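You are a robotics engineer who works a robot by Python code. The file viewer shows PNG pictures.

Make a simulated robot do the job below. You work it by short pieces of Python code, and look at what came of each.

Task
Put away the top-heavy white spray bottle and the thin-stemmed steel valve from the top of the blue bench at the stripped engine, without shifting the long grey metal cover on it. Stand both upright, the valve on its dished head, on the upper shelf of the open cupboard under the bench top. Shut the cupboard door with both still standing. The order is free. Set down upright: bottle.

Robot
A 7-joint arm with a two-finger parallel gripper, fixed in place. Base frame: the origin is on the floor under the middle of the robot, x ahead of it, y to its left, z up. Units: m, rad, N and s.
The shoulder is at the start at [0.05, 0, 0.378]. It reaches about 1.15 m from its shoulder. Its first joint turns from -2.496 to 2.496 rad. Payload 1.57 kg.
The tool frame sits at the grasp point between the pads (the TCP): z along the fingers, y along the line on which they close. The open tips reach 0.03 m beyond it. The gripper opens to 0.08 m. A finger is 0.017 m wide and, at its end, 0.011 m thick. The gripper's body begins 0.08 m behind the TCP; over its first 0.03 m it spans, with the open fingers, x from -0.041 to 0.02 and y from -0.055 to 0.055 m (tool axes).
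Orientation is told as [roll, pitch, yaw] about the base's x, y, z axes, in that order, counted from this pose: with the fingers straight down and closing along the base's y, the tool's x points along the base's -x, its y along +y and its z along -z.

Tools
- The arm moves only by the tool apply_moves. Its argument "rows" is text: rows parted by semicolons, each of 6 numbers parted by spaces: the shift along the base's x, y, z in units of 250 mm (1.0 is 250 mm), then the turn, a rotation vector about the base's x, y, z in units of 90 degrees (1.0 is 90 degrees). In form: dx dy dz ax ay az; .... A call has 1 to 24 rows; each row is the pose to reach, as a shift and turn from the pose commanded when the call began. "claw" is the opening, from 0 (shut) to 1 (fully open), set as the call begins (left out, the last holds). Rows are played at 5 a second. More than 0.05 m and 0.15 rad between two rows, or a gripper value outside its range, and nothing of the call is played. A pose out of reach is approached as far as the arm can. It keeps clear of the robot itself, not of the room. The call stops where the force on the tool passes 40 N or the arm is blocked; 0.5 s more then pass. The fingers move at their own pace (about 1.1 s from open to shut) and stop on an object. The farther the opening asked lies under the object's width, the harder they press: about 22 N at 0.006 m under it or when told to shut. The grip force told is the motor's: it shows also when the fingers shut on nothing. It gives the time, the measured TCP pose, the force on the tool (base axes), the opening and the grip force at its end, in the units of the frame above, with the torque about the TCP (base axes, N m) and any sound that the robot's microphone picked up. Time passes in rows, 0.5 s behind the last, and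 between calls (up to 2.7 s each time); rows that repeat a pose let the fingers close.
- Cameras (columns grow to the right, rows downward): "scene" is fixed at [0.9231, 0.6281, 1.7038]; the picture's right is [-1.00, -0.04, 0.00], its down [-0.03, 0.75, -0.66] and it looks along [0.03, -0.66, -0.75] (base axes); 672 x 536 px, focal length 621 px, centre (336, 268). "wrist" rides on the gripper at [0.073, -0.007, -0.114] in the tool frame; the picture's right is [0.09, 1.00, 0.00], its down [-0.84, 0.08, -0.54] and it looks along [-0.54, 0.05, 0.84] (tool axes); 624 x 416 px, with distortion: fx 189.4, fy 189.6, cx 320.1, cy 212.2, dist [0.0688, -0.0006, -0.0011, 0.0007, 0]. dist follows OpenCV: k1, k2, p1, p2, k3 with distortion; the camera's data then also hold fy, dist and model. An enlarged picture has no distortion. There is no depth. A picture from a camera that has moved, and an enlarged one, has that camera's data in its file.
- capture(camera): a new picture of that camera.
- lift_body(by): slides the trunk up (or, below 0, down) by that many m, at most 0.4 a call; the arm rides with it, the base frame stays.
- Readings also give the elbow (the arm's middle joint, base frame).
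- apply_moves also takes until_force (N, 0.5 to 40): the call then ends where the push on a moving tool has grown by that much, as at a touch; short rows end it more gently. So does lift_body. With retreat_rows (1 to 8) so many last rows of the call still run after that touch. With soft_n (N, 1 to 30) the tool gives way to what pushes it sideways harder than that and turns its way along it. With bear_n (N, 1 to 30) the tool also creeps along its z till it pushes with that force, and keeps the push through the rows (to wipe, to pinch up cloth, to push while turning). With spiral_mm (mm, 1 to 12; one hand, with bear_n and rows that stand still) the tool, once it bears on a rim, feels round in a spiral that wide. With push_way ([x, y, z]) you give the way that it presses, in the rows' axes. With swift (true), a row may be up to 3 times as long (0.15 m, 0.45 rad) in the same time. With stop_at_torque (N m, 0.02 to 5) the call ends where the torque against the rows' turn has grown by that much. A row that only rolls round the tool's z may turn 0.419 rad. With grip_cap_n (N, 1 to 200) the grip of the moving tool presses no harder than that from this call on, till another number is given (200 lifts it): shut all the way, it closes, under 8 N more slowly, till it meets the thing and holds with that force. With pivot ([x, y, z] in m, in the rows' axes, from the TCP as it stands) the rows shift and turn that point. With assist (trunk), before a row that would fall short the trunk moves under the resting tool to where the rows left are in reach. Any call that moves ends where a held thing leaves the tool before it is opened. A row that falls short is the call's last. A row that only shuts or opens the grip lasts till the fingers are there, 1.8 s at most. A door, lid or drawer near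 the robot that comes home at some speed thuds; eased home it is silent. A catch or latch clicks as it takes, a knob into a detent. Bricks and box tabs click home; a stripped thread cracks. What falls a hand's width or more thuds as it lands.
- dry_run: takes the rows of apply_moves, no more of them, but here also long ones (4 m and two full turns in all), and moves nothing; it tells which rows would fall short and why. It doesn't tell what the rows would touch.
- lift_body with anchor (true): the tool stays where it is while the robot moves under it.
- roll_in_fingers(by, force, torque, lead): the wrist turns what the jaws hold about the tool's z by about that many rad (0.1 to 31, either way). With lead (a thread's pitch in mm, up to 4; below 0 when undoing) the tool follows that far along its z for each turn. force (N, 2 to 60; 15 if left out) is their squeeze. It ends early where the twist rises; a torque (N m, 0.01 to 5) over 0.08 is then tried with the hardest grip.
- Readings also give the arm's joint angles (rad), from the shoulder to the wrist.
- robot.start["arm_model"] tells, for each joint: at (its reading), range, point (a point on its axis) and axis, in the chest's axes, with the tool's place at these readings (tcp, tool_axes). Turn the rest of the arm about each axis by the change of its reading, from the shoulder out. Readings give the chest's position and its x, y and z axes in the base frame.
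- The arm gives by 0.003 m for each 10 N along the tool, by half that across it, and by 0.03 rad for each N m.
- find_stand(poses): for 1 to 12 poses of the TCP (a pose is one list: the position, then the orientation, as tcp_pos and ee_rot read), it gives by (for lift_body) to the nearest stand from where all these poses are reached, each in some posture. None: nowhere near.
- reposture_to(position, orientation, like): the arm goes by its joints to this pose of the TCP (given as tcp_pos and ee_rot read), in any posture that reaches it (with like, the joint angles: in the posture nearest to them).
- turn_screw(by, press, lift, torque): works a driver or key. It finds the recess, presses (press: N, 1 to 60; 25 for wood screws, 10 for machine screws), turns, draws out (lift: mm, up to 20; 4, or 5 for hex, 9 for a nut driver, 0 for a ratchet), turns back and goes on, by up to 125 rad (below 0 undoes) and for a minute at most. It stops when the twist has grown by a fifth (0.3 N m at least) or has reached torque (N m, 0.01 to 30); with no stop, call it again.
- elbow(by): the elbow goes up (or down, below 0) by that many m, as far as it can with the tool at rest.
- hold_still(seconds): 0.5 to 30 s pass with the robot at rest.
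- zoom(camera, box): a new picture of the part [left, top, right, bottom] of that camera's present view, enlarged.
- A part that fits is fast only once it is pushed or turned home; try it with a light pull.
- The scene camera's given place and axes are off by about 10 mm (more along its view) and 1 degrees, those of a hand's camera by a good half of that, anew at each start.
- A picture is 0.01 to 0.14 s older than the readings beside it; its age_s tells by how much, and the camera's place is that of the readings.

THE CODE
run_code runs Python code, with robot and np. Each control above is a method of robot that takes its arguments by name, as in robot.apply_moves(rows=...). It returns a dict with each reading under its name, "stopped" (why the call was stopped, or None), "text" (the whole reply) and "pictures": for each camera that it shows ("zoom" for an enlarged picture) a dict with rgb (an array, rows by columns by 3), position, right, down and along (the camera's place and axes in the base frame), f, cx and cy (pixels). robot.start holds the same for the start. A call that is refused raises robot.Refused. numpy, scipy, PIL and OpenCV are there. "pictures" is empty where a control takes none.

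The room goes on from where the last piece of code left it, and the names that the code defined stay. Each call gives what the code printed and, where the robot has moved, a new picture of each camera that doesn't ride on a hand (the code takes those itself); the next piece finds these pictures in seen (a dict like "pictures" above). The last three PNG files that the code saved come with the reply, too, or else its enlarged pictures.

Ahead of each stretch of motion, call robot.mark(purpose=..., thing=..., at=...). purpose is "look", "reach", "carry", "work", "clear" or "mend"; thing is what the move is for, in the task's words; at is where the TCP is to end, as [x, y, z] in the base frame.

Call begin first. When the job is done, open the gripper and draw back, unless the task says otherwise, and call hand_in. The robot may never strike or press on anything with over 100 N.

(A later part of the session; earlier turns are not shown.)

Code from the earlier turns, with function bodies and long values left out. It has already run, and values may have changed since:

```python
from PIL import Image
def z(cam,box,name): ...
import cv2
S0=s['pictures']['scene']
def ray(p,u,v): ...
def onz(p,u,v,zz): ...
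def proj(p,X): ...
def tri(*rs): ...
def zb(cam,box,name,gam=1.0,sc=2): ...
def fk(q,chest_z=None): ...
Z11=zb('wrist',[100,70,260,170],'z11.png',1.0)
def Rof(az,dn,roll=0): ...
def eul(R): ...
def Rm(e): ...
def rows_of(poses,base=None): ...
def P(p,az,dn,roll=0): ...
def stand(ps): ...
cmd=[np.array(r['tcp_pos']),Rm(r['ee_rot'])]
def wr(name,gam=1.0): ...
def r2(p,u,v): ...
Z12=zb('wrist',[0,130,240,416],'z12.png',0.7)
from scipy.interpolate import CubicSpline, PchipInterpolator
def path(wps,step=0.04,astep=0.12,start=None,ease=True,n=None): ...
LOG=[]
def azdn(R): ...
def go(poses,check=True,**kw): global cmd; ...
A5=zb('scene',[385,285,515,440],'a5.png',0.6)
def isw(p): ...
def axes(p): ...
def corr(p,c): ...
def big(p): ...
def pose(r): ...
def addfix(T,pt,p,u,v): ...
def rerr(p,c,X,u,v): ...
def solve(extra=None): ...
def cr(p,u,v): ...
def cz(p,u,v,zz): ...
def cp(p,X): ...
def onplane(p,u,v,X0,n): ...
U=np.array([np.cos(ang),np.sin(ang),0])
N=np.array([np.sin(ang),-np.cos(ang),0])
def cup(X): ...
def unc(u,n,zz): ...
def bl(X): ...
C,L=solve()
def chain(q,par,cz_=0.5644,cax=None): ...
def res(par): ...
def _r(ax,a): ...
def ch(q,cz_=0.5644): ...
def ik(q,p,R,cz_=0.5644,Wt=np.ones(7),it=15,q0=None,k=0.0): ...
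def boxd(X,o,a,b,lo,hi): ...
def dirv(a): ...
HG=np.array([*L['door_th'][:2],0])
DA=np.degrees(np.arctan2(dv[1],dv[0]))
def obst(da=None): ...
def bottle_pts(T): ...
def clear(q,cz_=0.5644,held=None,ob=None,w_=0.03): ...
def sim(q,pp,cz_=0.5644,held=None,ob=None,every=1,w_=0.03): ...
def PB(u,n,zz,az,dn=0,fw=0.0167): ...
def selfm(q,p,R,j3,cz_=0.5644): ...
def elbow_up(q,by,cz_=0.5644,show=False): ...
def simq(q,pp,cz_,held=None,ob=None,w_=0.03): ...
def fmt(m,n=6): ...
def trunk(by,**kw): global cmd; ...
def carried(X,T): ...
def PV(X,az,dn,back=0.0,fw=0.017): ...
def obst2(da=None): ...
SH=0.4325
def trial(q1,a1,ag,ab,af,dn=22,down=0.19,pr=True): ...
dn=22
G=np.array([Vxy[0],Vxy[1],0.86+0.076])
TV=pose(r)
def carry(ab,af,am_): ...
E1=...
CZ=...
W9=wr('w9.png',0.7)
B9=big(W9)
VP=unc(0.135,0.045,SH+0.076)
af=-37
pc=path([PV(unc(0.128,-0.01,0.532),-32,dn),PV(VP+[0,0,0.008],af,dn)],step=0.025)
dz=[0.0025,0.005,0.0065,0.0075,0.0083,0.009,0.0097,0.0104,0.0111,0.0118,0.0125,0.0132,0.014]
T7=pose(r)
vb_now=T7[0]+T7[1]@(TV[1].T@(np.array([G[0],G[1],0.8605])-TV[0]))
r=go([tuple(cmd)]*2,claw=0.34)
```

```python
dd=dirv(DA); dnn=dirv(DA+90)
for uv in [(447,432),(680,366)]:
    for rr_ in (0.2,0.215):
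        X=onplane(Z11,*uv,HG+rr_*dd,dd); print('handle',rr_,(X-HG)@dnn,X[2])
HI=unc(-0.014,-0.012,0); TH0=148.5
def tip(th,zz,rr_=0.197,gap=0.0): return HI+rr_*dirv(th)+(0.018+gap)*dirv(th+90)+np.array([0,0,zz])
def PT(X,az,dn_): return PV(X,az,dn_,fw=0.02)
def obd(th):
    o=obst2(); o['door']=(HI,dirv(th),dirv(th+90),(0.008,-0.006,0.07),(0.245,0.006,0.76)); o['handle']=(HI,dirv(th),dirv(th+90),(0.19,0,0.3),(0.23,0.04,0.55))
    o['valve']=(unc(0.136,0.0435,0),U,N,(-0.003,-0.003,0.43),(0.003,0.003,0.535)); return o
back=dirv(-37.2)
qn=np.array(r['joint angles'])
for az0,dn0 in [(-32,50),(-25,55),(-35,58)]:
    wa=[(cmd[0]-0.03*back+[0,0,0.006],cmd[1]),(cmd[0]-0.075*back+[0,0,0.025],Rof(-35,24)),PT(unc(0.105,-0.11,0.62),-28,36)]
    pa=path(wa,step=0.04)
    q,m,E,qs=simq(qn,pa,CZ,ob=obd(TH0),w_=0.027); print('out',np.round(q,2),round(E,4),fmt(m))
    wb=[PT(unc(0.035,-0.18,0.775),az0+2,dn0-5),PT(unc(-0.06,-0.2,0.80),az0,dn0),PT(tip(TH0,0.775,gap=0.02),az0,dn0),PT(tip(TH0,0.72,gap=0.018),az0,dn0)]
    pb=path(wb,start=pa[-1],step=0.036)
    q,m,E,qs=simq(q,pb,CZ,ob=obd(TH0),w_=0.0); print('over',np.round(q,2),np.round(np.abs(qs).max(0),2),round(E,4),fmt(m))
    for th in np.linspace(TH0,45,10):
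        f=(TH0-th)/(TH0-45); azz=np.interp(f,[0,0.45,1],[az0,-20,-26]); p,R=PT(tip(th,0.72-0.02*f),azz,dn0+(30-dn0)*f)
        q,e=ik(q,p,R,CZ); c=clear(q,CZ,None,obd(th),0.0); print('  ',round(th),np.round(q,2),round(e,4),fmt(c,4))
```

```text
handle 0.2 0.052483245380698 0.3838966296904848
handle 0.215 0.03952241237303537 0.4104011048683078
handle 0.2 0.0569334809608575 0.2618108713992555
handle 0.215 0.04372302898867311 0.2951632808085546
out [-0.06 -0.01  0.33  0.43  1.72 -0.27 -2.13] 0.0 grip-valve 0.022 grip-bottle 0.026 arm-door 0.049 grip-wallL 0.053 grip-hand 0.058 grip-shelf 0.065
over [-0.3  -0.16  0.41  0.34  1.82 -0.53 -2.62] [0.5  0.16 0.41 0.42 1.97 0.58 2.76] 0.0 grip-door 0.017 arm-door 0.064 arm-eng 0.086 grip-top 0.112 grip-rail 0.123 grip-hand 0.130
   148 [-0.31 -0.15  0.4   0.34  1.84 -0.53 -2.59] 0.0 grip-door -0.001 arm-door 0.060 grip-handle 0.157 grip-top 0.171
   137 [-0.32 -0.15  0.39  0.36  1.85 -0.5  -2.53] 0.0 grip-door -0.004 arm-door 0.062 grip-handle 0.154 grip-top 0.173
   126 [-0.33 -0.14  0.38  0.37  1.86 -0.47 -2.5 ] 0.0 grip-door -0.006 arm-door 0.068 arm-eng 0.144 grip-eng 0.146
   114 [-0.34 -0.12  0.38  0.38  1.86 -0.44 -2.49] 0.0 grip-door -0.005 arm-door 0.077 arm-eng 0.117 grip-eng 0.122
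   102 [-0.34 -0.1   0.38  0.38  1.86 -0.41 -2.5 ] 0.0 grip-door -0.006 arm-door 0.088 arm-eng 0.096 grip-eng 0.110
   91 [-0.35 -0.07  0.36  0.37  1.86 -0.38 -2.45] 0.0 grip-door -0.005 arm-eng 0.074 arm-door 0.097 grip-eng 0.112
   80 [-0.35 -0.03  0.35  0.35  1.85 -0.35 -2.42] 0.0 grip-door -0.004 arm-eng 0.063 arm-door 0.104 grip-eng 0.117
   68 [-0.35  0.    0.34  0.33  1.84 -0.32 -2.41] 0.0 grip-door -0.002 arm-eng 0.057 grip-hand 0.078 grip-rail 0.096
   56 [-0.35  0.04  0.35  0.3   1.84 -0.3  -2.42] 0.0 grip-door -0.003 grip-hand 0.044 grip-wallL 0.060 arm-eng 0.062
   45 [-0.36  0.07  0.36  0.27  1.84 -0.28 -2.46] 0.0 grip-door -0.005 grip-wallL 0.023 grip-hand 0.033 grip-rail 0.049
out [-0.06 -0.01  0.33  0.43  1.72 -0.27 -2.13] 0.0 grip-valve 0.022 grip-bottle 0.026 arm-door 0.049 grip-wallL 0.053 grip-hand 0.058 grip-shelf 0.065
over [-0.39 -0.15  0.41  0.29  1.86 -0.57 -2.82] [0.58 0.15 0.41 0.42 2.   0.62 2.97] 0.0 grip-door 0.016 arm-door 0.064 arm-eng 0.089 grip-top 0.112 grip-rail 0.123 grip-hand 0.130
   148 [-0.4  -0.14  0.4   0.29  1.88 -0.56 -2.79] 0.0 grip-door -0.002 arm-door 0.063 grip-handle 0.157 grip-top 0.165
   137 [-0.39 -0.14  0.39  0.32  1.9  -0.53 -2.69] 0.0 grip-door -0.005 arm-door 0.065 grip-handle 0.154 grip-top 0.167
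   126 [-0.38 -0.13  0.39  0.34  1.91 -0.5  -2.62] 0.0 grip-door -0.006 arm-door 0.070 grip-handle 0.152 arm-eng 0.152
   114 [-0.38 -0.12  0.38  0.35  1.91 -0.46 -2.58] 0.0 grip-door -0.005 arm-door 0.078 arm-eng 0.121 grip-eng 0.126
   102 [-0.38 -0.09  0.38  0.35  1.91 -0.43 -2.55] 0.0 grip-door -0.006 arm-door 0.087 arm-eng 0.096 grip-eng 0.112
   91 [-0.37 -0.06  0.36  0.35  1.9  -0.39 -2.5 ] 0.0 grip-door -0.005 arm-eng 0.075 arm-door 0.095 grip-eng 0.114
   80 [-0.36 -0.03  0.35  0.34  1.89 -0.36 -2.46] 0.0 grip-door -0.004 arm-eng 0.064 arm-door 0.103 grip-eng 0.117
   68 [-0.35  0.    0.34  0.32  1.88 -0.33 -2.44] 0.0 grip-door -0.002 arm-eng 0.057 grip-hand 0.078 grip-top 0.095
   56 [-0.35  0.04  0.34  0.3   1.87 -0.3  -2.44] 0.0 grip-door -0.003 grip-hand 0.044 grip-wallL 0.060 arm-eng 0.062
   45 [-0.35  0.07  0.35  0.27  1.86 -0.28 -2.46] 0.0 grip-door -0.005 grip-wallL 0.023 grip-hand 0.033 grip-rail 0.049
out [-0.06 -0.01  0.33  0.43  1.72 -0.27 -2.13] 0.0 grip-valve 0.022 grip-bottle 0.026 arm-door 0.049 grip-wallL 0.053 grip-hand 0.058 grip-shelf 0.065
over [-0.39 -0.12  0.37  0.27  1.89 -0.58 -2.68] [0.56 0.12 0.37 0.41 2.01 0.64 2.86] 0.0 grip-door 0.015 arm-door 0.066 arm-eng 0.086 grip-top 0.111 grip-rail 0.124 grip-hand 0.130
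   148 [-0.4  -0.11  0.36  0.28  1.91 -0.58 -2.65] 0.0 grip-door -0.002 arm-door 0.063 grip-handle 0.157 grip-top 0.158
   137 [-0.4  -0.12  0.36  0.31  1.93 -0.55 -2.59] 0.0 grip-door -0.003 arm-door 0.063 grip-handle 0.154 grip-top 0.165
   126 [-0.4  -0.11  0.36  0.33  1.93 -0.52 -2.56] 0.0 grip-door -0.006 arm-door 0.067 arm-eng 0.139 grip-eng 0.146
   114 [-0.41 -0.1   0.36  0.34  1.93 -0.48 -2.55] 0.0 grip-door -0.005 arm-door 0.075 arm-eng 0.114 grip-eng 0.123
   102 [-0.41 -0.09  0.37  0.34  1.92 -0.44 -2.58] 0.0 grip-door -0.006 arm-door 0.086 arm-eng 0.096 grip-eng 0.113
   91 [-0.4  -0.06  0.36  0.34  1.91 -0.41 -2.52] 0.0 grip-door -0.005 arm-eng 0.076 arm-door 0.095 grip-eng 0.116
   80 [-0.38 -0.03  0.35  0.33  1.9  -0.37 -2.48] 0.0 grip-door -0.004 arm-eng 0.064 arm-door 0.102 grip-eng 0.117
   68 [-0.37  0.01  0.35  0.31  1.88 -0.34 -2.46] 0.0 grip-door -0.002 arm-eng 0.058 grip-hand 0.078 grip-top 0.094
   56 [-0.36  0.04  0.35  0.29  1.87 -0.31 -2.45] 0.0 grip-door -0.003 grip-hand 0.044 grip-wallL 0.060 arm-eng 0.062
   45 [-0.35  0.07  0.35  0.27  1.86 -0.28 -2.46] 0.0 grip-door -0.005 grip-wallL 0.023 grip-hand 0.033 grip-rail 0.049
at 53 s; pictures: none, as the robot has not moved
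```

```python
def doorplan(az0,dn0,dna):
    wa=[(cmd[0]-0.03*back+[0,0,0.006],cmd[1]),(cmd[0]-0.075*back+[0,0,0.025],Rof(-35,23)),PT(unc(0.105,-0.11,0.61),-28,dna)]
    wb=[PT(unc(0.04,-0.175,0.77),az0+2,dn0-4),PT(unc(-0.06,-0.2,0.805),az0,dn0),PT(tip(TH0,0.775,gap=0.024),az0,dn0),PT(tip(TH0,0.715,gap=0.02),az0,dn0)]
    return wa,wb
for az0,dn0,dna in [(-32,30,24),(-32,38,28),(-36,38,24),(-36,44,28)]:
  for d5 in (0,0.15):
    wa,wb=doorplan(az0,dn0,dna)
    pa=path(wa+wb,step=0.038)
    q,m,E,qs=simq(qn+np.array([0,0,0,0,d5,0,-d5]),pa,CZ,ob=obd(TH0),w_=0.0); print(az0,dn0,dna,len(pa),np.round(q,2),np.round(np.abs(qs).max(0),2),round(E,4),'armdoor %.3f armeng %.3f gripdoor %.3f'%(m['arm-door'],m['arm-eng'],m['grip-door']))
    me=9;E=0
    for th in np.linspace(TH0,45,10):
        f=(TH0-th)/(TH0-45); azz=np.interp(f,[0,0.45,1],[az0,-20,-26]); p,R=PT(tip(th,0.715-0.02*f),azz,dn0+(28-dn0)*f)
        q,e=ik(q,p,R,CZ); c=clear(q,CZ,None,obd(th),0.0); me=min(me,c['arm-eng']);E=max(E,e)
    print('    end',np.round(q,2),round(me,3),round(E,4))
```

```text
-32 30 24 18 [ 0.17 -0.19  0.5   0.48  1.6  -0.37 -2.4 ] [0.2  0.19 0.5  0.52 1.84 0.41 2.5 ] 0.0 armdoor 0.049 armeng 0.069 gripdoor 0.019
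    end [-0.31  0.07  0.35  0.3   1.79 -0.26 -2.36] 0.054 0.0
-32 30 24 18 [ 0.17 -0.19  0.51  0.48  1.59 -0.37 -2.4 ] [0.2  0.19 0.51 0.52 1.83 0.41 2.5 ] 0.0 armdoor 0.048 armeng 0.069 gripdoor 0.019
    end [-0.31  0.06  0.35  0.3   1.78 -0.26 -2.36] 0.054 0.0
-32 38 28 18 [-0.05 -0.18  0.47  0.42  1.68 -0.44 -2.49] [0.34 0.18 0.47 0.51 1.9  0.48 2.6 ] 0.0 armdoor 0.049 armeng 0.069 gripdoor 0.019
    end [-0.3   0.07  0.34  0.3   1.79 -0.26 -2.36] 0.055 0.0
-32 38 28 18 [-0.05 -0.18  0.48  0.42  1.68 -0.44 -2.49] [0.35 0.18 0.48 0.51 1.89 0.49 2.6 ] 0.0 armdoor 0.048 armeng 0.069 gripdoor 0.019
    end [-0.31  0.06  0.35  0.3   1.78 -0.26 -2.36] 0.055 0.0
-36 38 24 18 [-0.04 -0.17  0.44  0.43  1.71 -0.44 -2.4 ] [0.33 0.17 0.44 0.52 1.91 0.49 2.53] 0.0 armdoor 0.049 armeng 0.069 gripdoor 0.016
    end [-0.29  0.07  0.34  0.3   1.81 -0.26 -2.36] 0.055 0.0
-36 38 24 18 [-0.04 -0.17  0.44  0.43  1.7  -0.44 -2.4 ] [0.33 0.17 0.44 0.52 1.91 0.49 2.53] 0.0 armdoor 0.048 armeng 0.069 gripdoor 0.016
    end [-0.3   0.07  0.34  0.3   1.8  -0.26 -2.36] 0.055 0.0
-36 44 28 18 [-0.16 -0.16  0.42  0.39  1.77 -0.48 -2.47] [0.41 0.16 0.42 0.51 1.95 0.53 2.61] 0.0 armdoor 0.049 armeng 0.069 gripdoor 0.016
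    end [-0.3   0.07  0.34  0.3   1.8  -0.26 -2.36] 0.055 0.0
-36 44 28 18 [-0.17 -0.16  0.42  0.39  1.76 -0.49 -2.47] [0.42 0.16 0.42 0.51 1.94 0.54 2.61] 0.0 armdoor 0.048 armeng 0.069 gripdoor 0.016
    end [-0.3   0.07  0.34  0.3   1.8  -0.26 -2.36] 0.055 0.0
at 53 s; pictures: none, as the robot has not moved
```

```python
az0,dn0=-30,40
wa,wb=doorplan(az0,dn0,28)
r=go(path(wa,step=0.036))
W10=wr('w10.png',0.7)
Image.fromarray((255*(W10['rgb'][::-1,::-1]/255.)**0.7).astype(np.uint8)).resize((1248,832),Image.LANCZOS).save('w10.png')
pb=path(wb,step=0.034)
q=sim(np.array(r['joint angles']),pb,CZ,ob=obd(TH0),w_=0.0)
```

```text
time_s: 54.9
tcp_pos: [0.6199, -0.2145, 0.6197]
ee_rot: [0.006, -1.079, -0.493]
force: [-0.4, 0.2, -0.6]
ft_torque: [0.02, 0.01, 0.0]
width: 0.0273
grasp_force: 0.0
joint angles: [0.115, -0.005, 0.208, 0.492, 1.522, -0.169, -1.738]
elbow: [0.194, -0.1082, 0.8256]
joints allow a turn about the tool's z of: [4.887, -1.222]
trunk travel left (down, up): [-0.008, 0.202]
chest position: [0.0011, 0.0012, 0.3725]
chest axes: [[1.0, -0.0001, -0.0008], [0.0001, 1.0, -0.0002], [0.0008, 0.0002, 1.0]]
stopped None err [ 0.001  -0.0016  0.0003] [0.004  0.0014 0.001 ] az,dn,roll [-27.86  28.18   0.16]
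0 [ 0.615 -0.213  0.633] [ 0.09 -0.01  0.23  0.49  1.56 -0.19 -1.81]  arm-door 0.067 grip-door 0.068 arm-eng 0.079 grip-handle 0.117
1 [ 0.607 -0.213  0.662] [ 0.01 -0.03  0.28  0.46  1.66 -0.23 -2.  ]  grip-door 0.063 arm-door 0.065 arm-eng 0.083 grip-handle 0.131
2 [ 0.593 -0.213  0.696] [-0.09 -0.05  0.32  0.43  1.73 -0.28 -2.17]  grip-door 0.056 arm-door 0.067 arm-eng 0.088 grip-rail 0.126
3 [ 0.576 -0.213  0.727] [-0.18 -0.07  0.33  0.4   1.78 -0.33 -2.29]  grip-door 0.049 arm-door 0.073 arm-eng 0.092 grip-rail 0.124
4 [ 0.558 -0.213  0.753] [-0.26 -0.08  0.33  0.38  1.82 -0.37 -2.37]  grip-door 0.045 arm-door 0.080 arm-eng 0.098 grip-top 0.115
5 [ 0.538 -0.214  0.773] [-0.32 -0.09  0.32  0.36  1.85 -0.4  -2.43]  grip-door 0.052 arm-door 0.089 arm-eng 0.106 grip-top 0.111
6 [ 0.516 -0.216  0.79 ] [-0.36 -0.11  0.31  0.35  1.88 -0.43 -2.48]  grip-door 0.063 arm-door 0.100 grip-top 0.114 arm-eng 0.117
7 [ 0.488 -0.23   0.804] [-0.39 -0.12  0.31  0.33  1.89 -0.47 -2.54]  grip-door 0.041 arm-door 0.109 grip-top 0.118 arm-eng 0.142
8 [ 0.459 -0.251  0.815] [-0.4  -0.13  0.31  0.32  1.89 -0.49 -2.6 ]  grip-door 0.029 arm-door 0.119 grip-top 0.121 arm-eng 0.173
9 [ 0.436 -0.272  0.817] [-0.39 -0.15  0.32  0.31  1.87 -0.51 -2.64]  grip-door 0.030 arm-door 0.124 grip-top 0.128 grip-rail 0.187
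10 [ 0.418 -0.298  0.795] [-0.32 -0.17  0.37  0.34  1.81 -0.5  -2.66]  grip-door 0.022 arm-door 0.111 grip-top 0.138 grip-top2 0.174
11 [ 0.417 -0.3    0.768] [-0.24 -0.18  0.42  0.37  1.76 -0.49 -2.61]  grip-door 0.022 arm-door 0.089 grip-top 0.150 grip-top2 0.172
12 [ 0.418 -0.298  0.742] [-0.16 -0.19  0.46  0.39  1.71 -0.47 -2.57]  grip-door 0.021 arm-door 0.070 grip-top 0.165 grip-handle 0.165
13 [ 0.419 -0.296  0.728] [-0.12 -0.19  0.48  0.41  1.68 -0.46 -2.55]  grip-door 0.019 arm-door 0.061 grip-handle 0.152 grip-top 0.174
at 55 s; pictures: scene, w10.png
```

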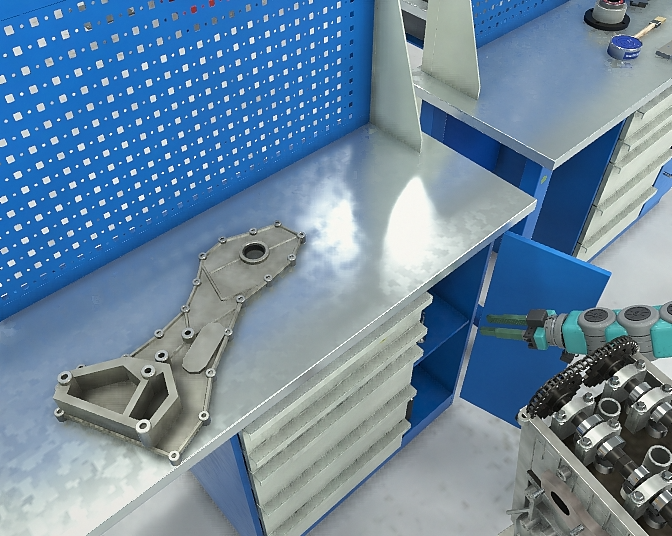

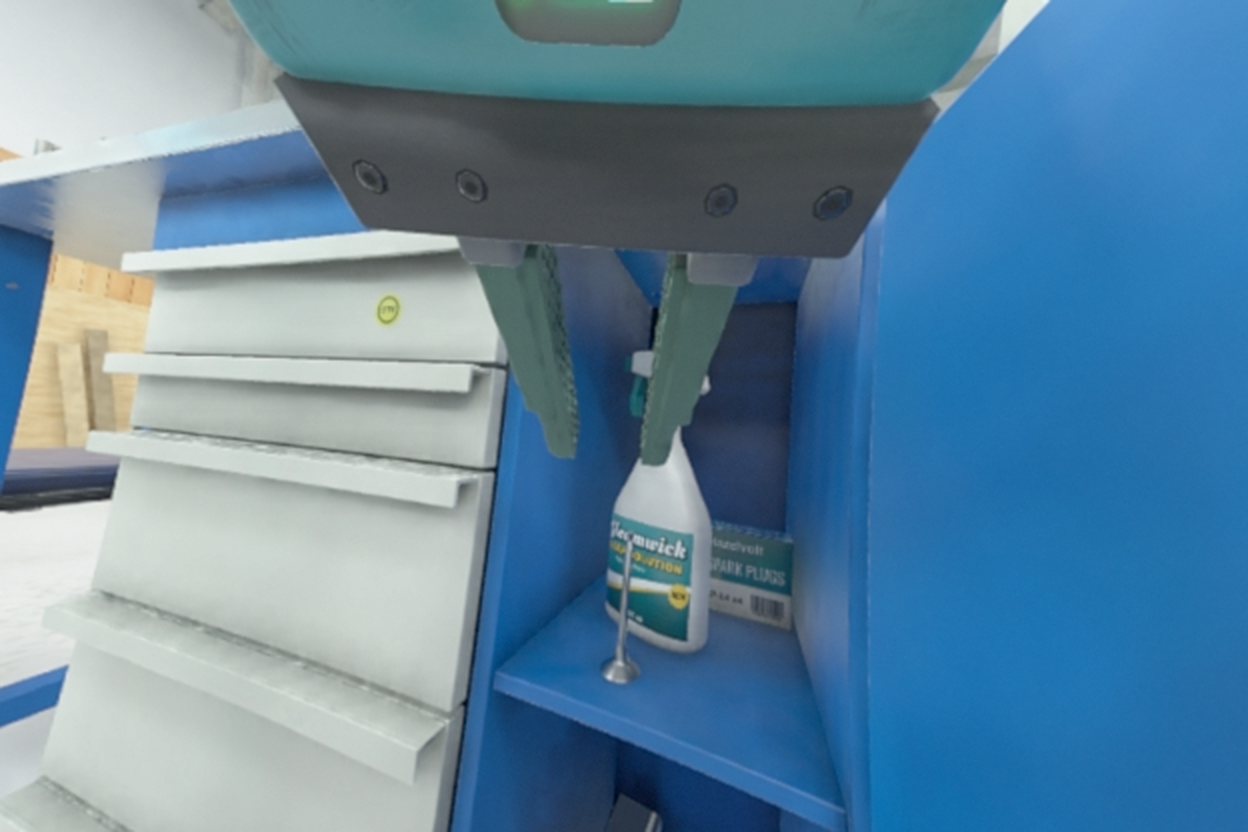

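```python
robot.mark(purpose='reach',thing='cupboard door',at=[float(x) for x in pb[-1][0]])
r=go(pb,claw=0.0)
def wru(name,g=0.8):
    p=robot.capture(camera='wrist')['pictures']['wrist']
    Image.fromarray((255*(p['rgb'][::-1,::-1]/255.)**g).astype(np.uint8)).resize((1248,832),Image.LANCZOS).save(name); return p
W11=wru('w11.png')
H1=zb('scene',[480,180,672,340],'h1.png',0.8,sc=1)
```

```text
time_s: 58.7
tcp_pos: [0.4188, -0.2965, 0.729]
ee_rot: [0.002, -0.871, -0.523]
force: [0.0, 0.2, 0.9]
ft_torque: [-0.01, 0.03, -0.01]
width: 0.0
grasp_force: 15.6
joint angles: [-0.147, -0.188, 0.473, 0.4, 1.689, -0.468, -2.555]
elbow: [0.0271, -0.2136, 0.8071]
joints allow a turn about the tool's z of: [6.109, -0.524]
trunk travel left (down, up): [-0.008, 0.202]
chest position: [-0.0016, -0.0, 0.3721]
chest axes: [[1.0, -0.0001, 0.0004], [0.0, 1.0, 0.0004], [-0.0004, -0.0004, 1.0]]
stopped None err [ 0.0002 -0.      0.0011] [0.0019 0.0008 0.0021] az,dn,roll [-29.82  40.1    0.07]
at 59 s; pictures: scene, w11.png, h1.png
```

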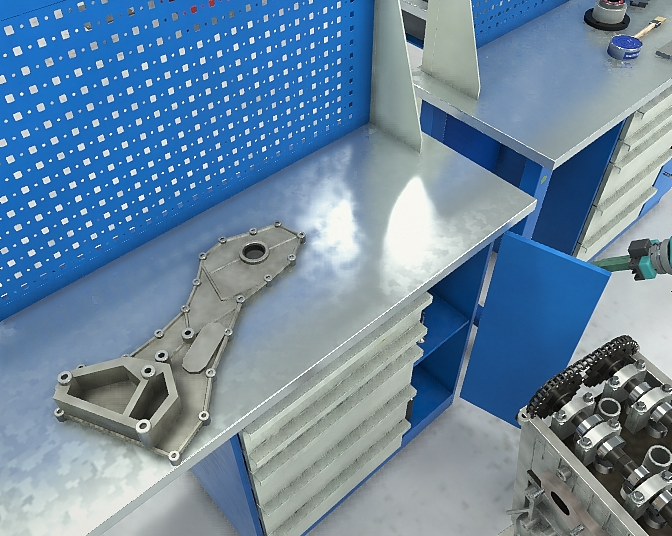

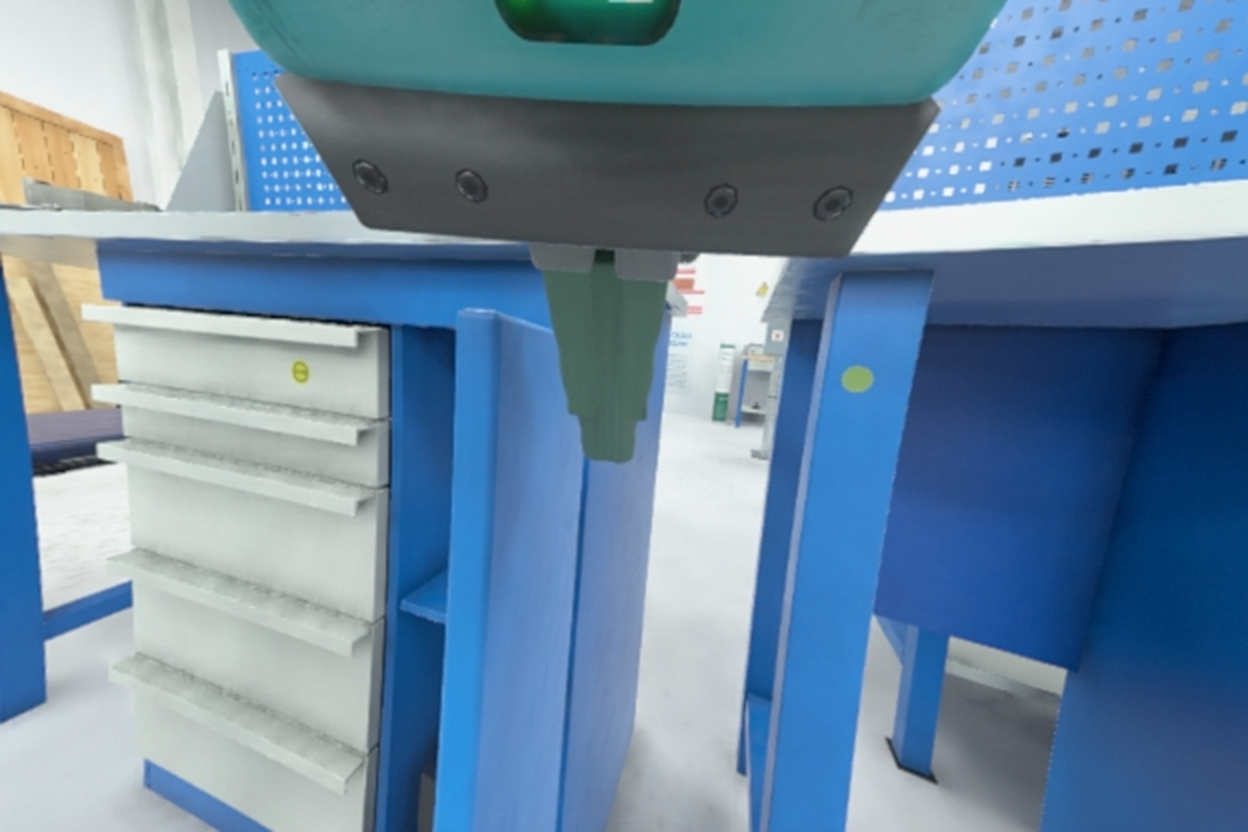

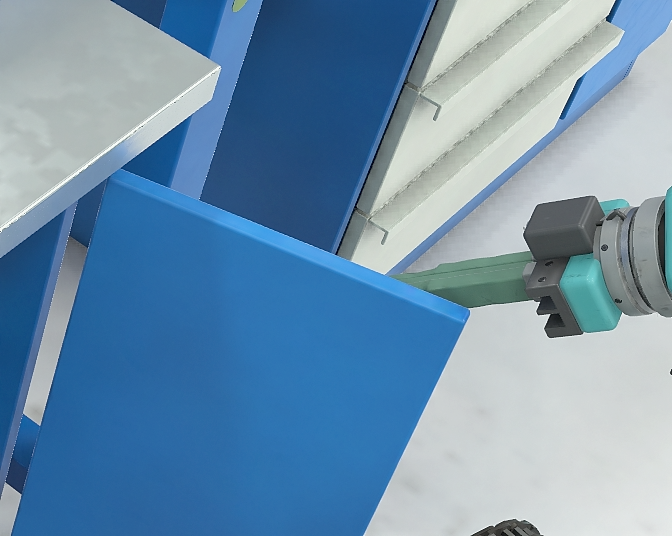

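```python
def arcpose(th):
    f=np.clip((TH0-th)/(TH0-45),0,1); azz=float(PchipInterpolator([0,0.45,1],[az0,-21,-27])(f))
    return PT(tip(th,0.715-0.02*f,rr_=0.197-0.012*f),azz,dn0+(28-dn0)*f)
v=np.array([.35,.5,.5,.5,.6,.8,1,1.1,1.2,1.2,1.2,1.2,1.2,1.2,1.2,1.2,1.1,1.05,1,.9,.8,.65,.5,.3]); ths=TH0+5.8-(TH0+5.8-55)*np.cumsum(v)/v.sum()
pc=[arcpose(t) for t in ths]
q=np.array(r['joint angles']); mm={}
for t,(p,R) in zip(ths,pc):
    q,e=ik(q,p,R,CZ)
    for k,v_ in clear(q,CZ,None,obd(min(t,TH0)),0.0).items(): mm[k]=min(mm.get(k,9),v_)
print(fmt(mm),np.round(q,2))
robot.mark(purpose='work',thing='cupboard door',at=[float(x) for x in arcpose(45)[0]])
r=go(pc)
W12=wru('w12.png')
H2=zb('scene',[380,220,620,430],'h2.png',0.8)
```

```text
grip-door -0.006 grip-hand 0.051 arm-door 0.056 grip-wallL 0.059 arm-eng 0.067 grip-rail 0.068 [-0.29  0.03  0.36  0.33  1.74 -0.27 -2.33]
time_s: 64.4
tcp_pos: [0.6953, -0.2047, 0.7086]
ee_rot: [-0.004, -1.061, -0.421]
force: [0.2, -0.3, 0.2]
ft_torque: [0.0, 0.03, 0.01]
width: 0.0
grasp_force: 15.7
joint angles: [-0.314, 0.024, 0.361, 0.325, 1.74, -0.279, -2.358]
elbow: [0.2546, -0.1275, 0.825]
joints allow a turn about the tool's z of: [5.76, -0.524]
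trunk travel left (down, up): [-0.008, 0.202]
chest position: [0.0013, 0.0002, 0.3739]
chest axes: [[1.0, 0.0, -0.0012], [0.0, 1.0, -0.0002], [0.0012, 0.0002, 1.0]]
stopped None err [-0.0006 -0.0002  0.0019] [-0.0014  0.0016  0.0062] az,dn,roll [-24.38  29.21  -0.11]
at 64 s; pictures: scene, w12.png, h2.png
```

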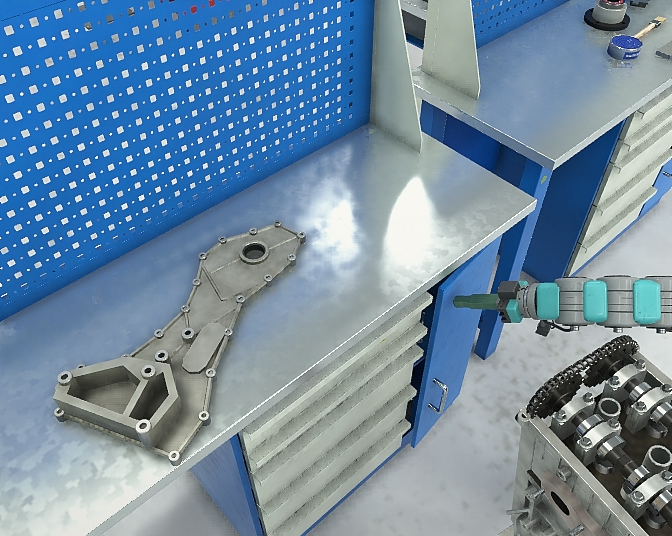

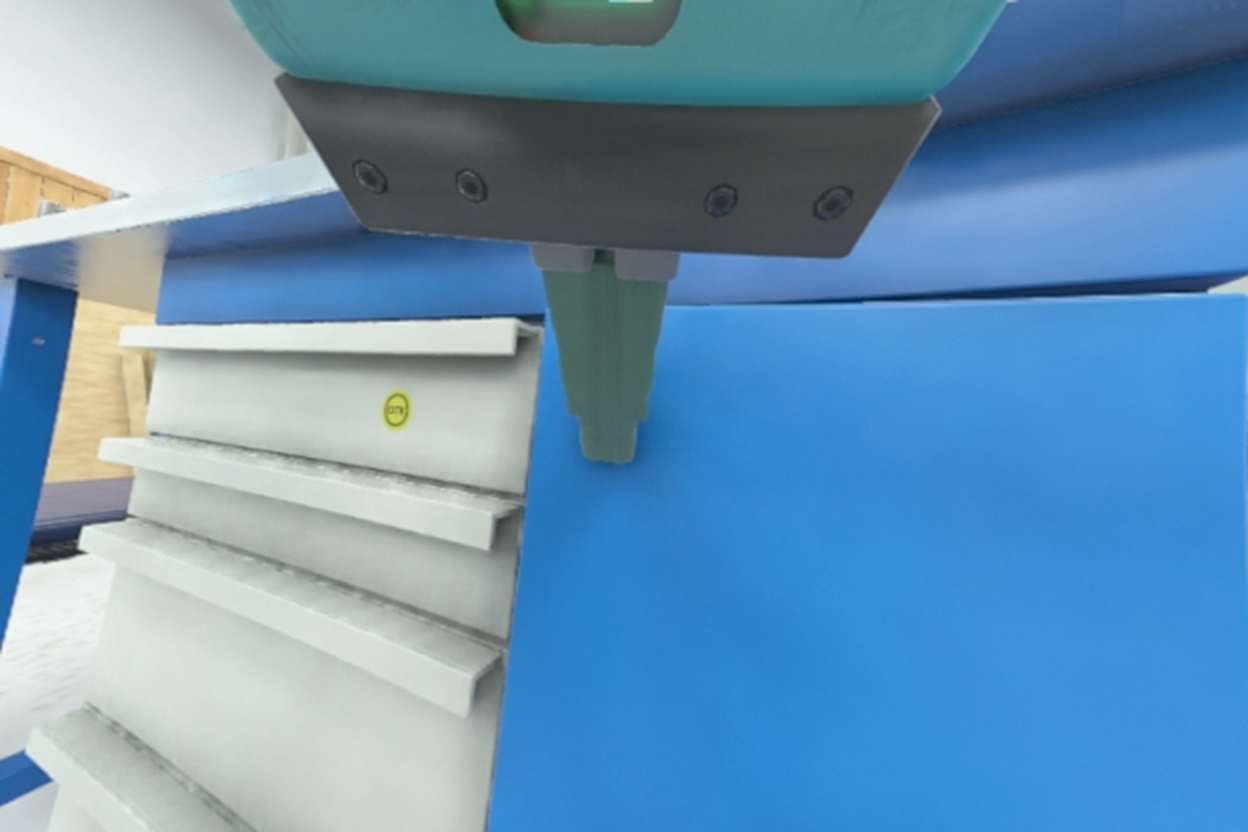

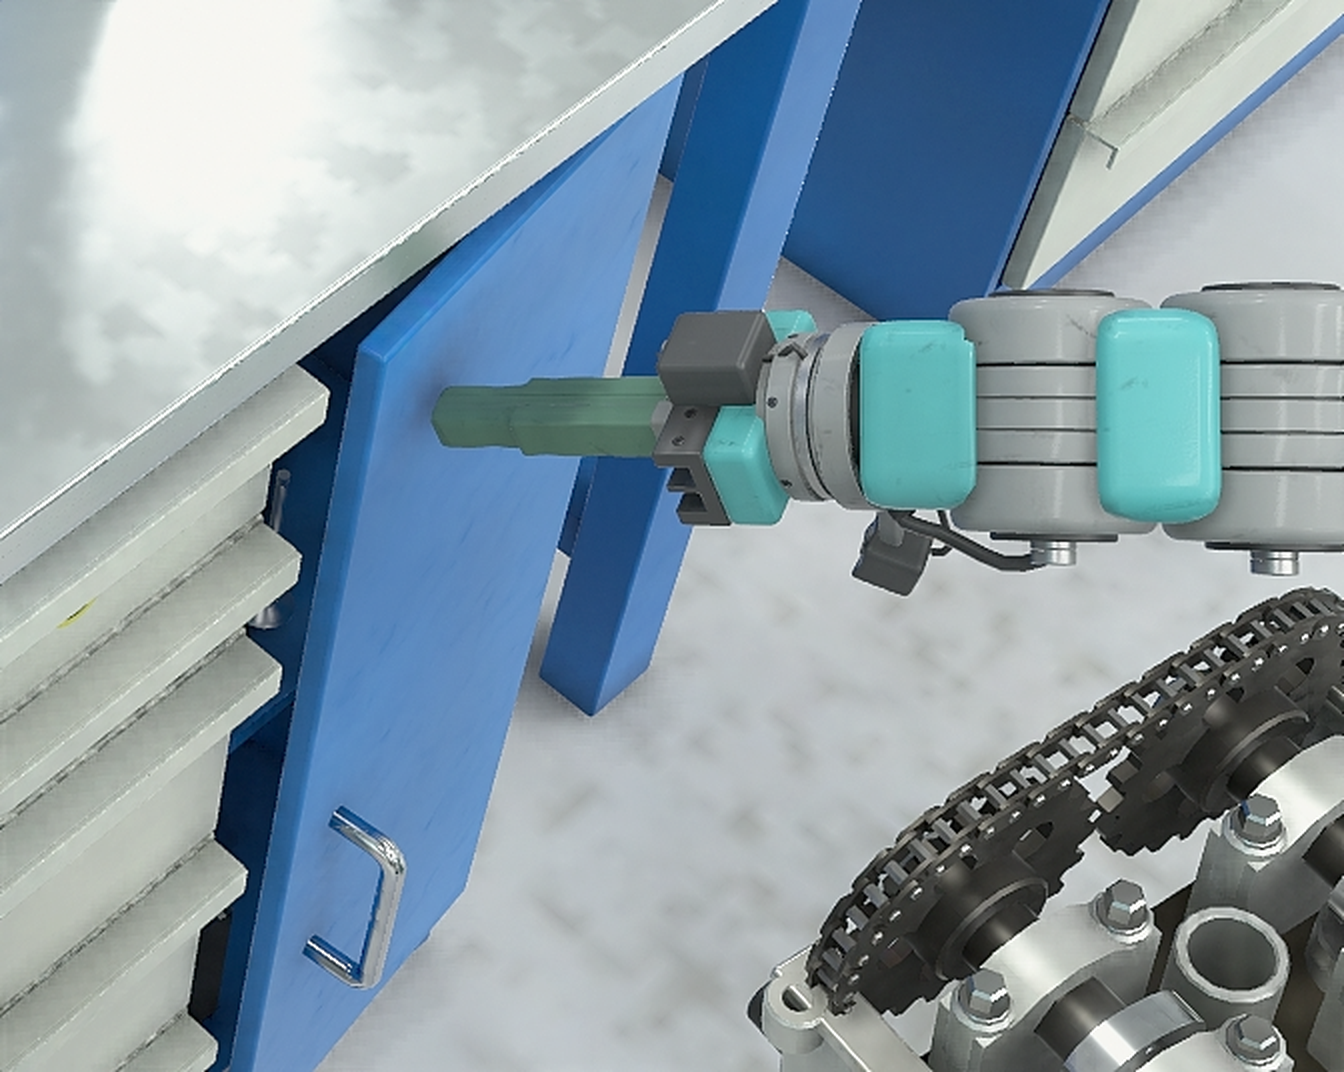

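```python
ds=np.r_[np.arange(0.004,0.0281,0.004),np.arange(0.030,0.0461,0.002)]
way=N*0.995+U*0.1
p0=cmd[0].copy()
r=go([(p0+d*way,cmd[1]) for d in ds],until_force=5.0)
T8=pose(r); print('moved',(T8[0]-p0)@way,'tip',cup(T8[0]+T8[1]@np.array([-0.0075,-0.008,0.03])))
W13=wru('w13.png')
H3=zb('scene',[370,250,530,450],'h3.png',0.8)
```

```text
time_s: 66.6
tcp_pos: [0.7157, -0.2203, 0.7078]
ee_rot: [-0.004, -1.061, -0.423]
force: [-1.6, -0.1, 1.5]
ft_torque: [-0.05, 0.03, -0.08]
width: 0.0
grasp_force: 15.6
joint angles: [-0.361, 0.042, 0.386, 0.288, 1.768, -0.279, -2.457]
elbow: [0.2741, -0.1303, 0.8145]
joints allow a turn about the tool's z of: [5.585, -0.524]
trunk travel left (down, up): [-0.008, 0.202]
chest position: [0.0013, 0.0002, 0.3739]
chest axes: [[1.0, -0.0001, -0.0011], [0.0001, 1.0, -0.0002], [0.0011, 0.0002, 1.0]]
heard: click
stopped in row 8: the force on the tool changed by as much as was asked; the commanded pose now lies on the row's line, as far along as the tool got
stopped stopped in row 8: the force on the tool changed by as much as was asked; the commanded pose now lies on the row's line, as far along as the tool got err [-0.0158  0.0133  0.0011] [-0.0014  0.0016  0.0042] az,dn,roll [-24.5   29.21  -0.11]
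moved 0.025339308025870155 tip [ 0.166  -0.0224  0.6997]
at 67 s; pictures: scene, w13.png, h3.png
```

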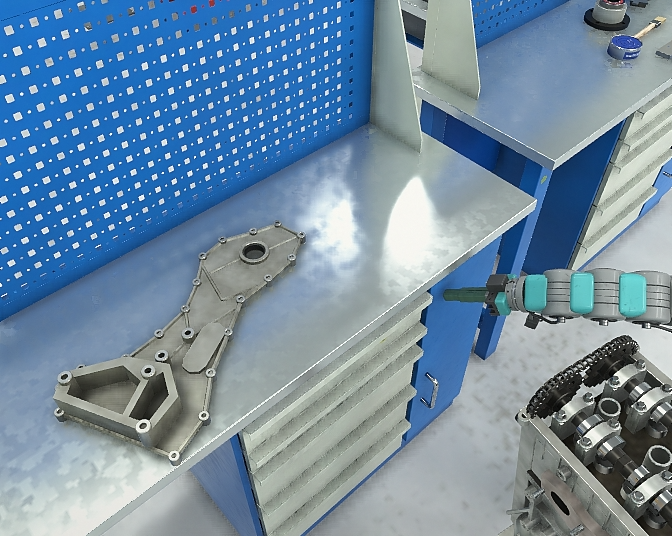

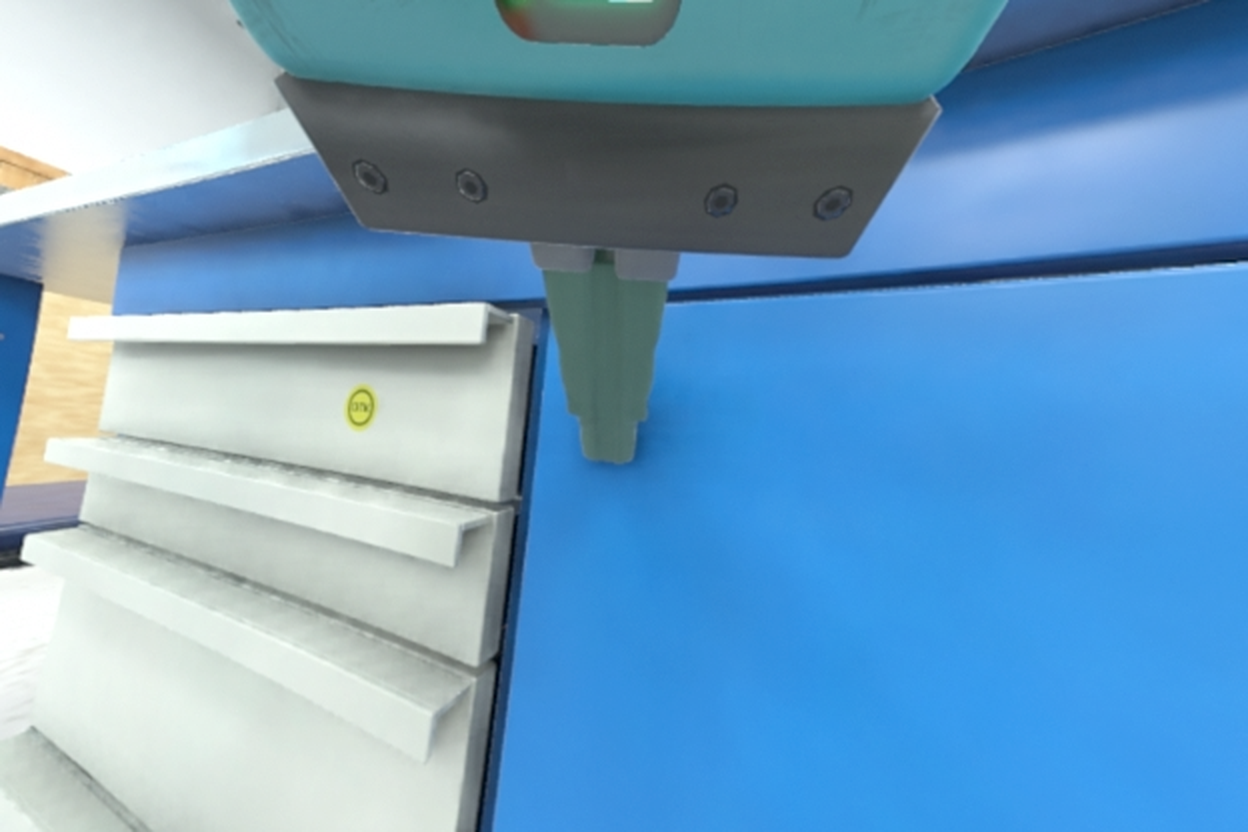

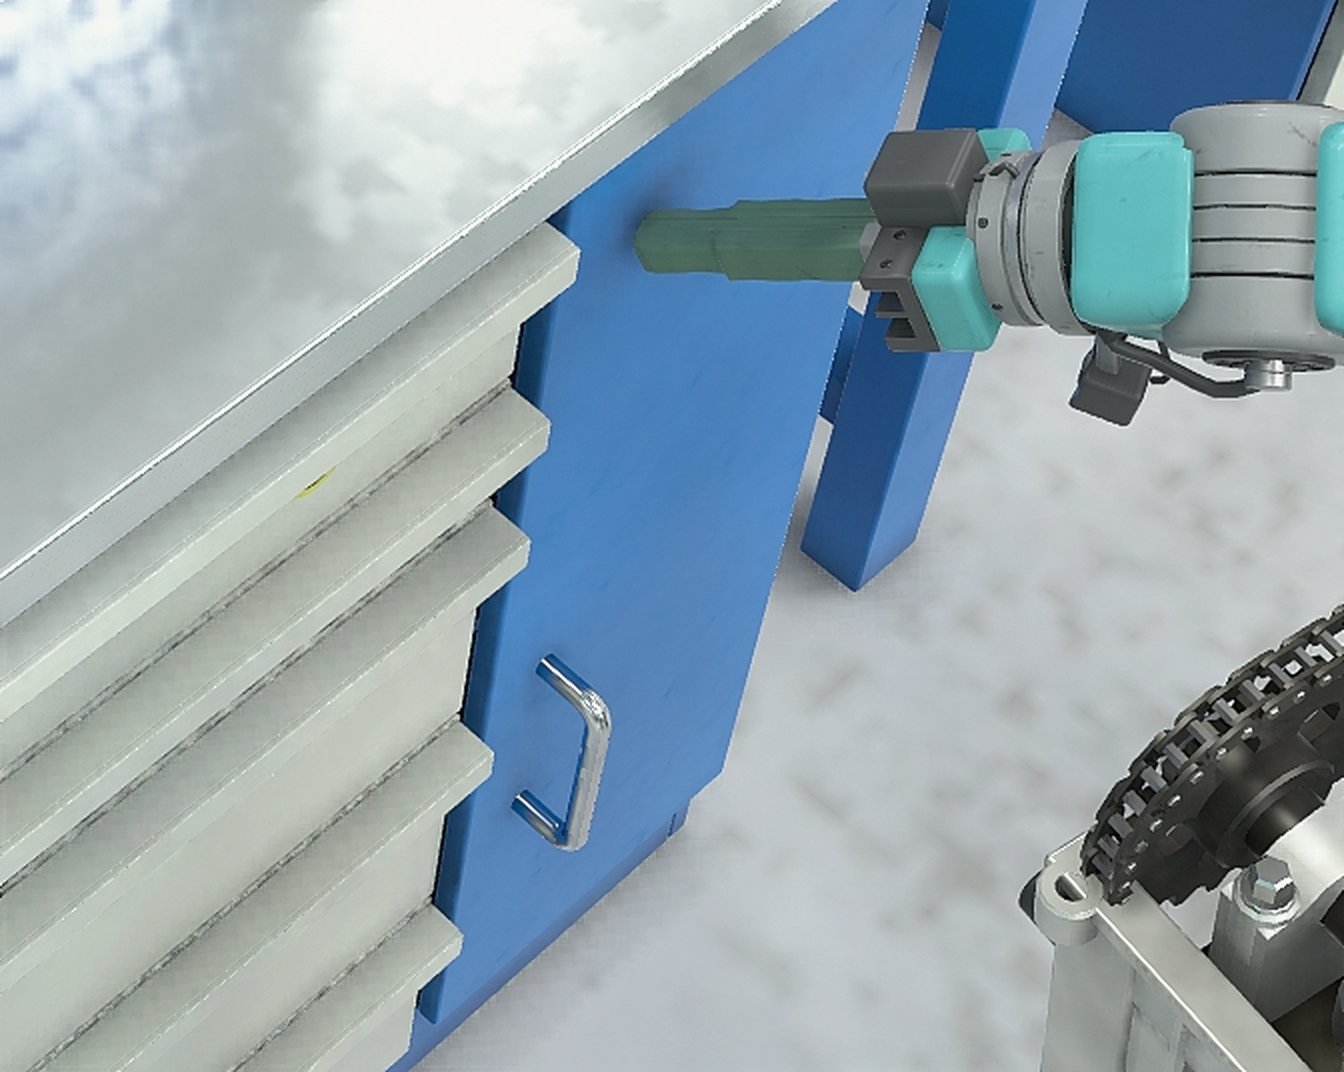

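```python
a=cup(cz(H3,437,1022,0.073)); b=cup(cz(H3,721,771,0.073)); da_=np.degrees(np.arctan2(-(a-b)[1],(a-b)[0])); print(a,b,'door angle',da_)
if abs(da_)<1.2:
    pe=path([(cmd[0]-0.04*dirv(-28),cmd[1]),(cmd[0]-0.13*dirv(-20)+[0,0,0.02],cmd[1])],step=0.035)
    q,m,E,qs=simq(r['joint angles'],pe[1:],CZ,ob=obd(45),w_=0.08); print(np.round(q,2),fmt(m))
    robot.mark(purpose='clear',thing='cupboard door',at=[float(x) for x in pe[-1][0]])
    r=go(pe,claw=1.0)
    W14=wru('w14.png')
    H4=zb('scene',[370,250,530,450],'h4.png',0.8)
    S1=robot.capture(camera='scene')['pictures']['scene']
    g0=cv2.cvtColor(S0['rgb'][215:470,45:315],cv2.COLOR_RGB2GRAY).astype(np.float32); g1=cv2.cvtColor(S1['rgb'][215:470,45:315],cv2.COLOR_RGB2GRAY).astype(np.float32)
    print('cover shift px',cv2.phaseCorrelate(g0,g1),np.abs(g0-g1).mean())
    print([l for x in LOG for l in x['text'].splitlines() if 'heard' in l])
```

```text
[ 0.2092 -0.016   0.073 ] [-0.0178 -0.0175  0.073 ] door angle -0.384707015580997
[-0.23 -0.07  0.34  0.42  1.68 -0.31 -2.19] grip-door 0.022 grip-hand 0.039 arm-eng 0.061 grip-rail 0.063 grip-wallL 0.072 grip-top 0.080
time_s: 68.3
tcp_pos: [0.5944, -0.1754, 0.7285]
ee_rot: [0.005, -1.059, -0.434]
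force: [0.6, 0.2, -0.5]
ft_torque: [0.02, 0.0, 0.03]
width: 0.0798
grasp_force: 0.0
joint angles: [-0.241, -0.068, 0.333, 0.415, 1.689, -0.316, -2.196]
elbow: [0.1562, -0.1319, 0.8436]
joints allow a turn about the tool's z of: [5.76, -0.698]
trunk travel left (down, up): [-0.008, 0.202]
chest position: [0.0011, 0.0002, 0.3738]
chest axes: [[1.0, 0.0, -0.0005], [0.0, 1.0, -0.0002], [0.0005, 0.0002, 1.0]]
stopped None err [0.0009 0.0004 0.0007] [ 0.0048 -0.     -0.0031] az,dn,roll [-24.54  29.32   0.14]
cover shift px ((0.02253895516986404, 0.006194184971207051), 0.993498486528794) 1.5138127
['heard: click']
at 68 s; pictures: scene, w14.png, h4.png
```

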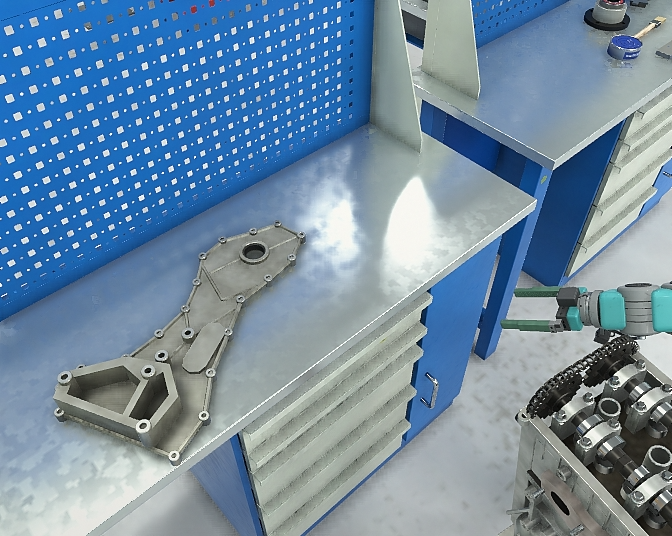

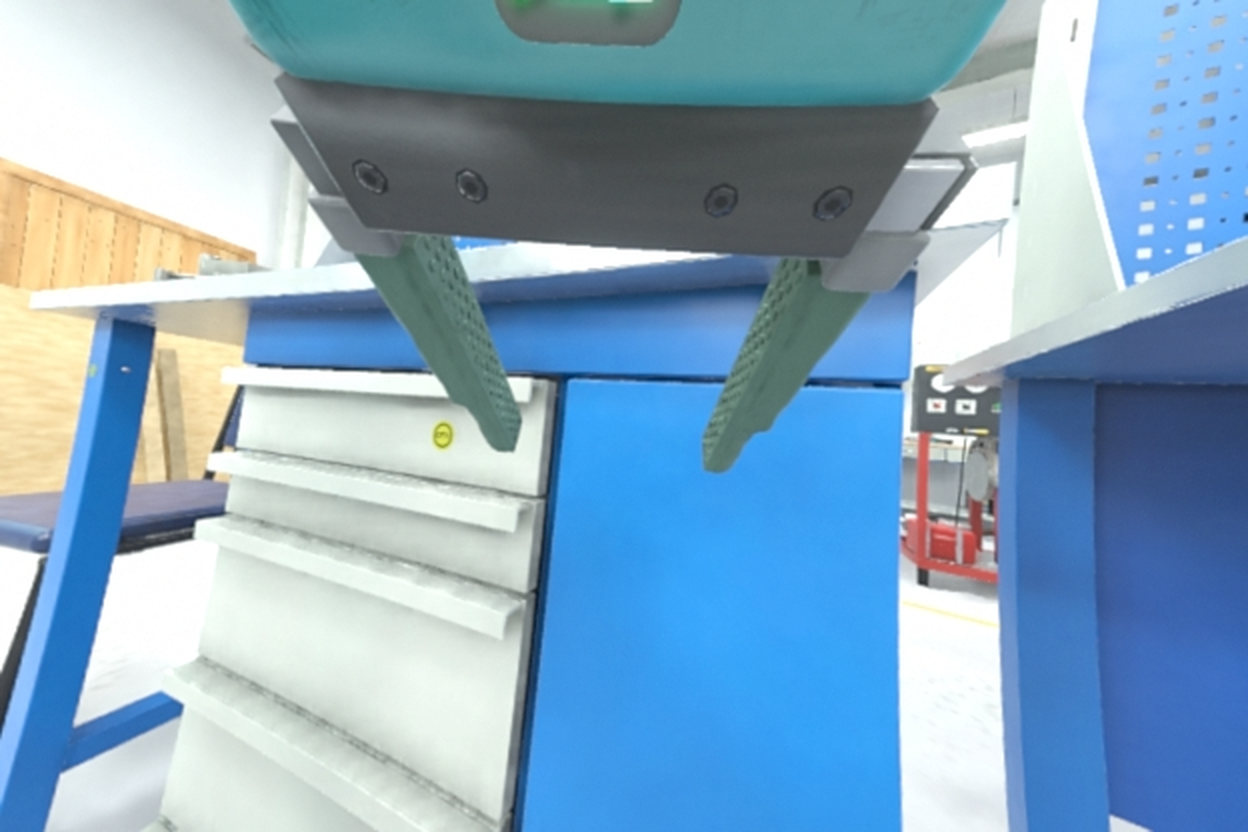

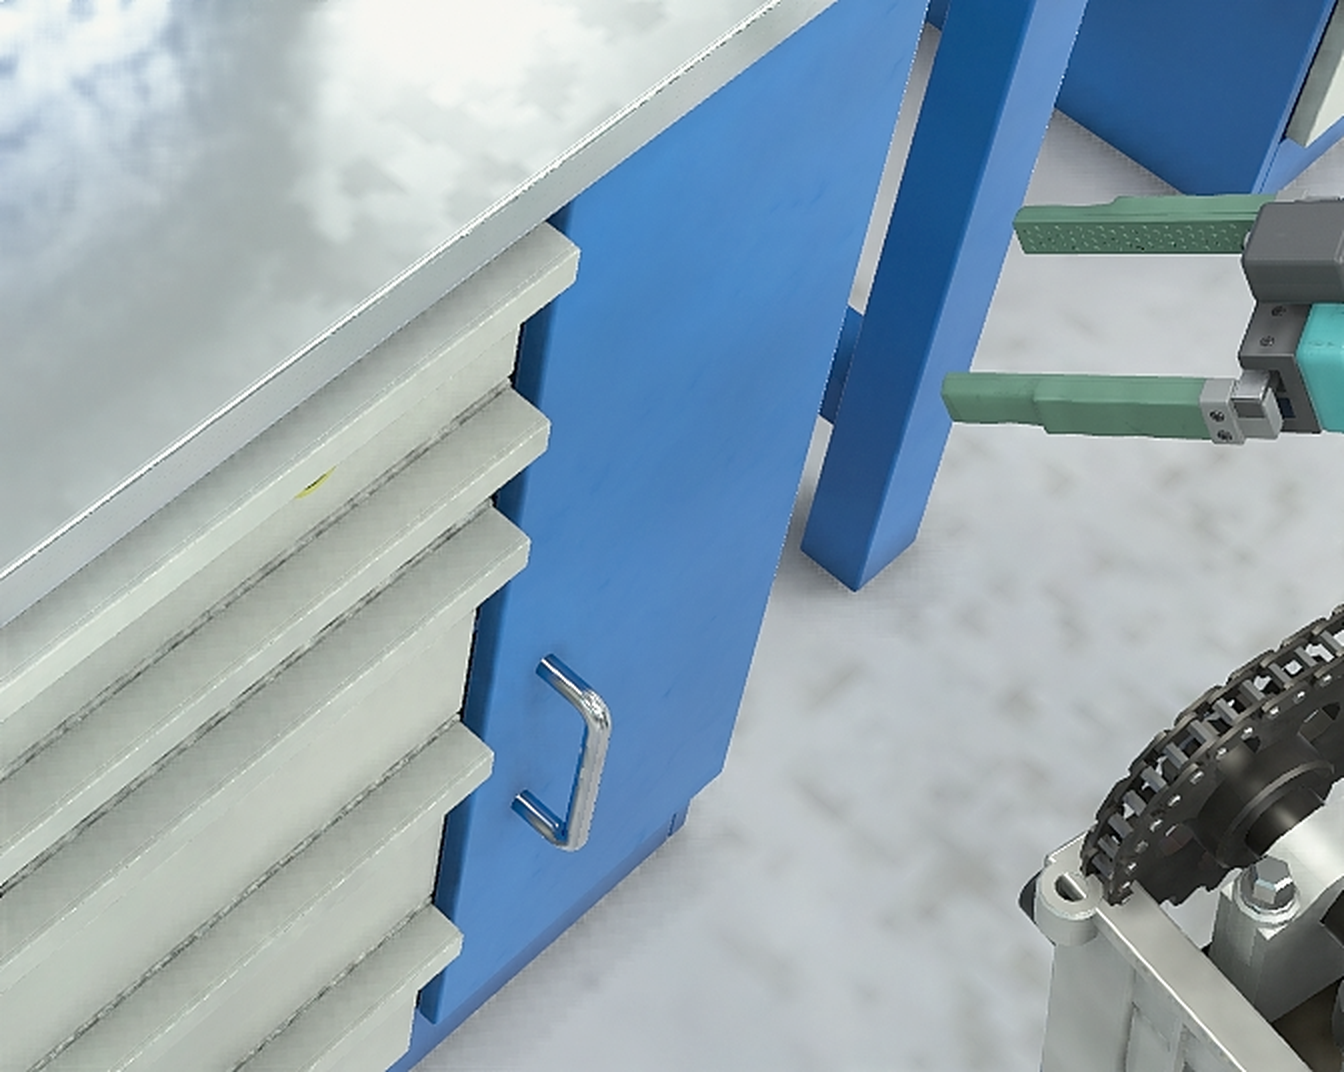

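Request:
hand_in()

```text
Handed in.
```

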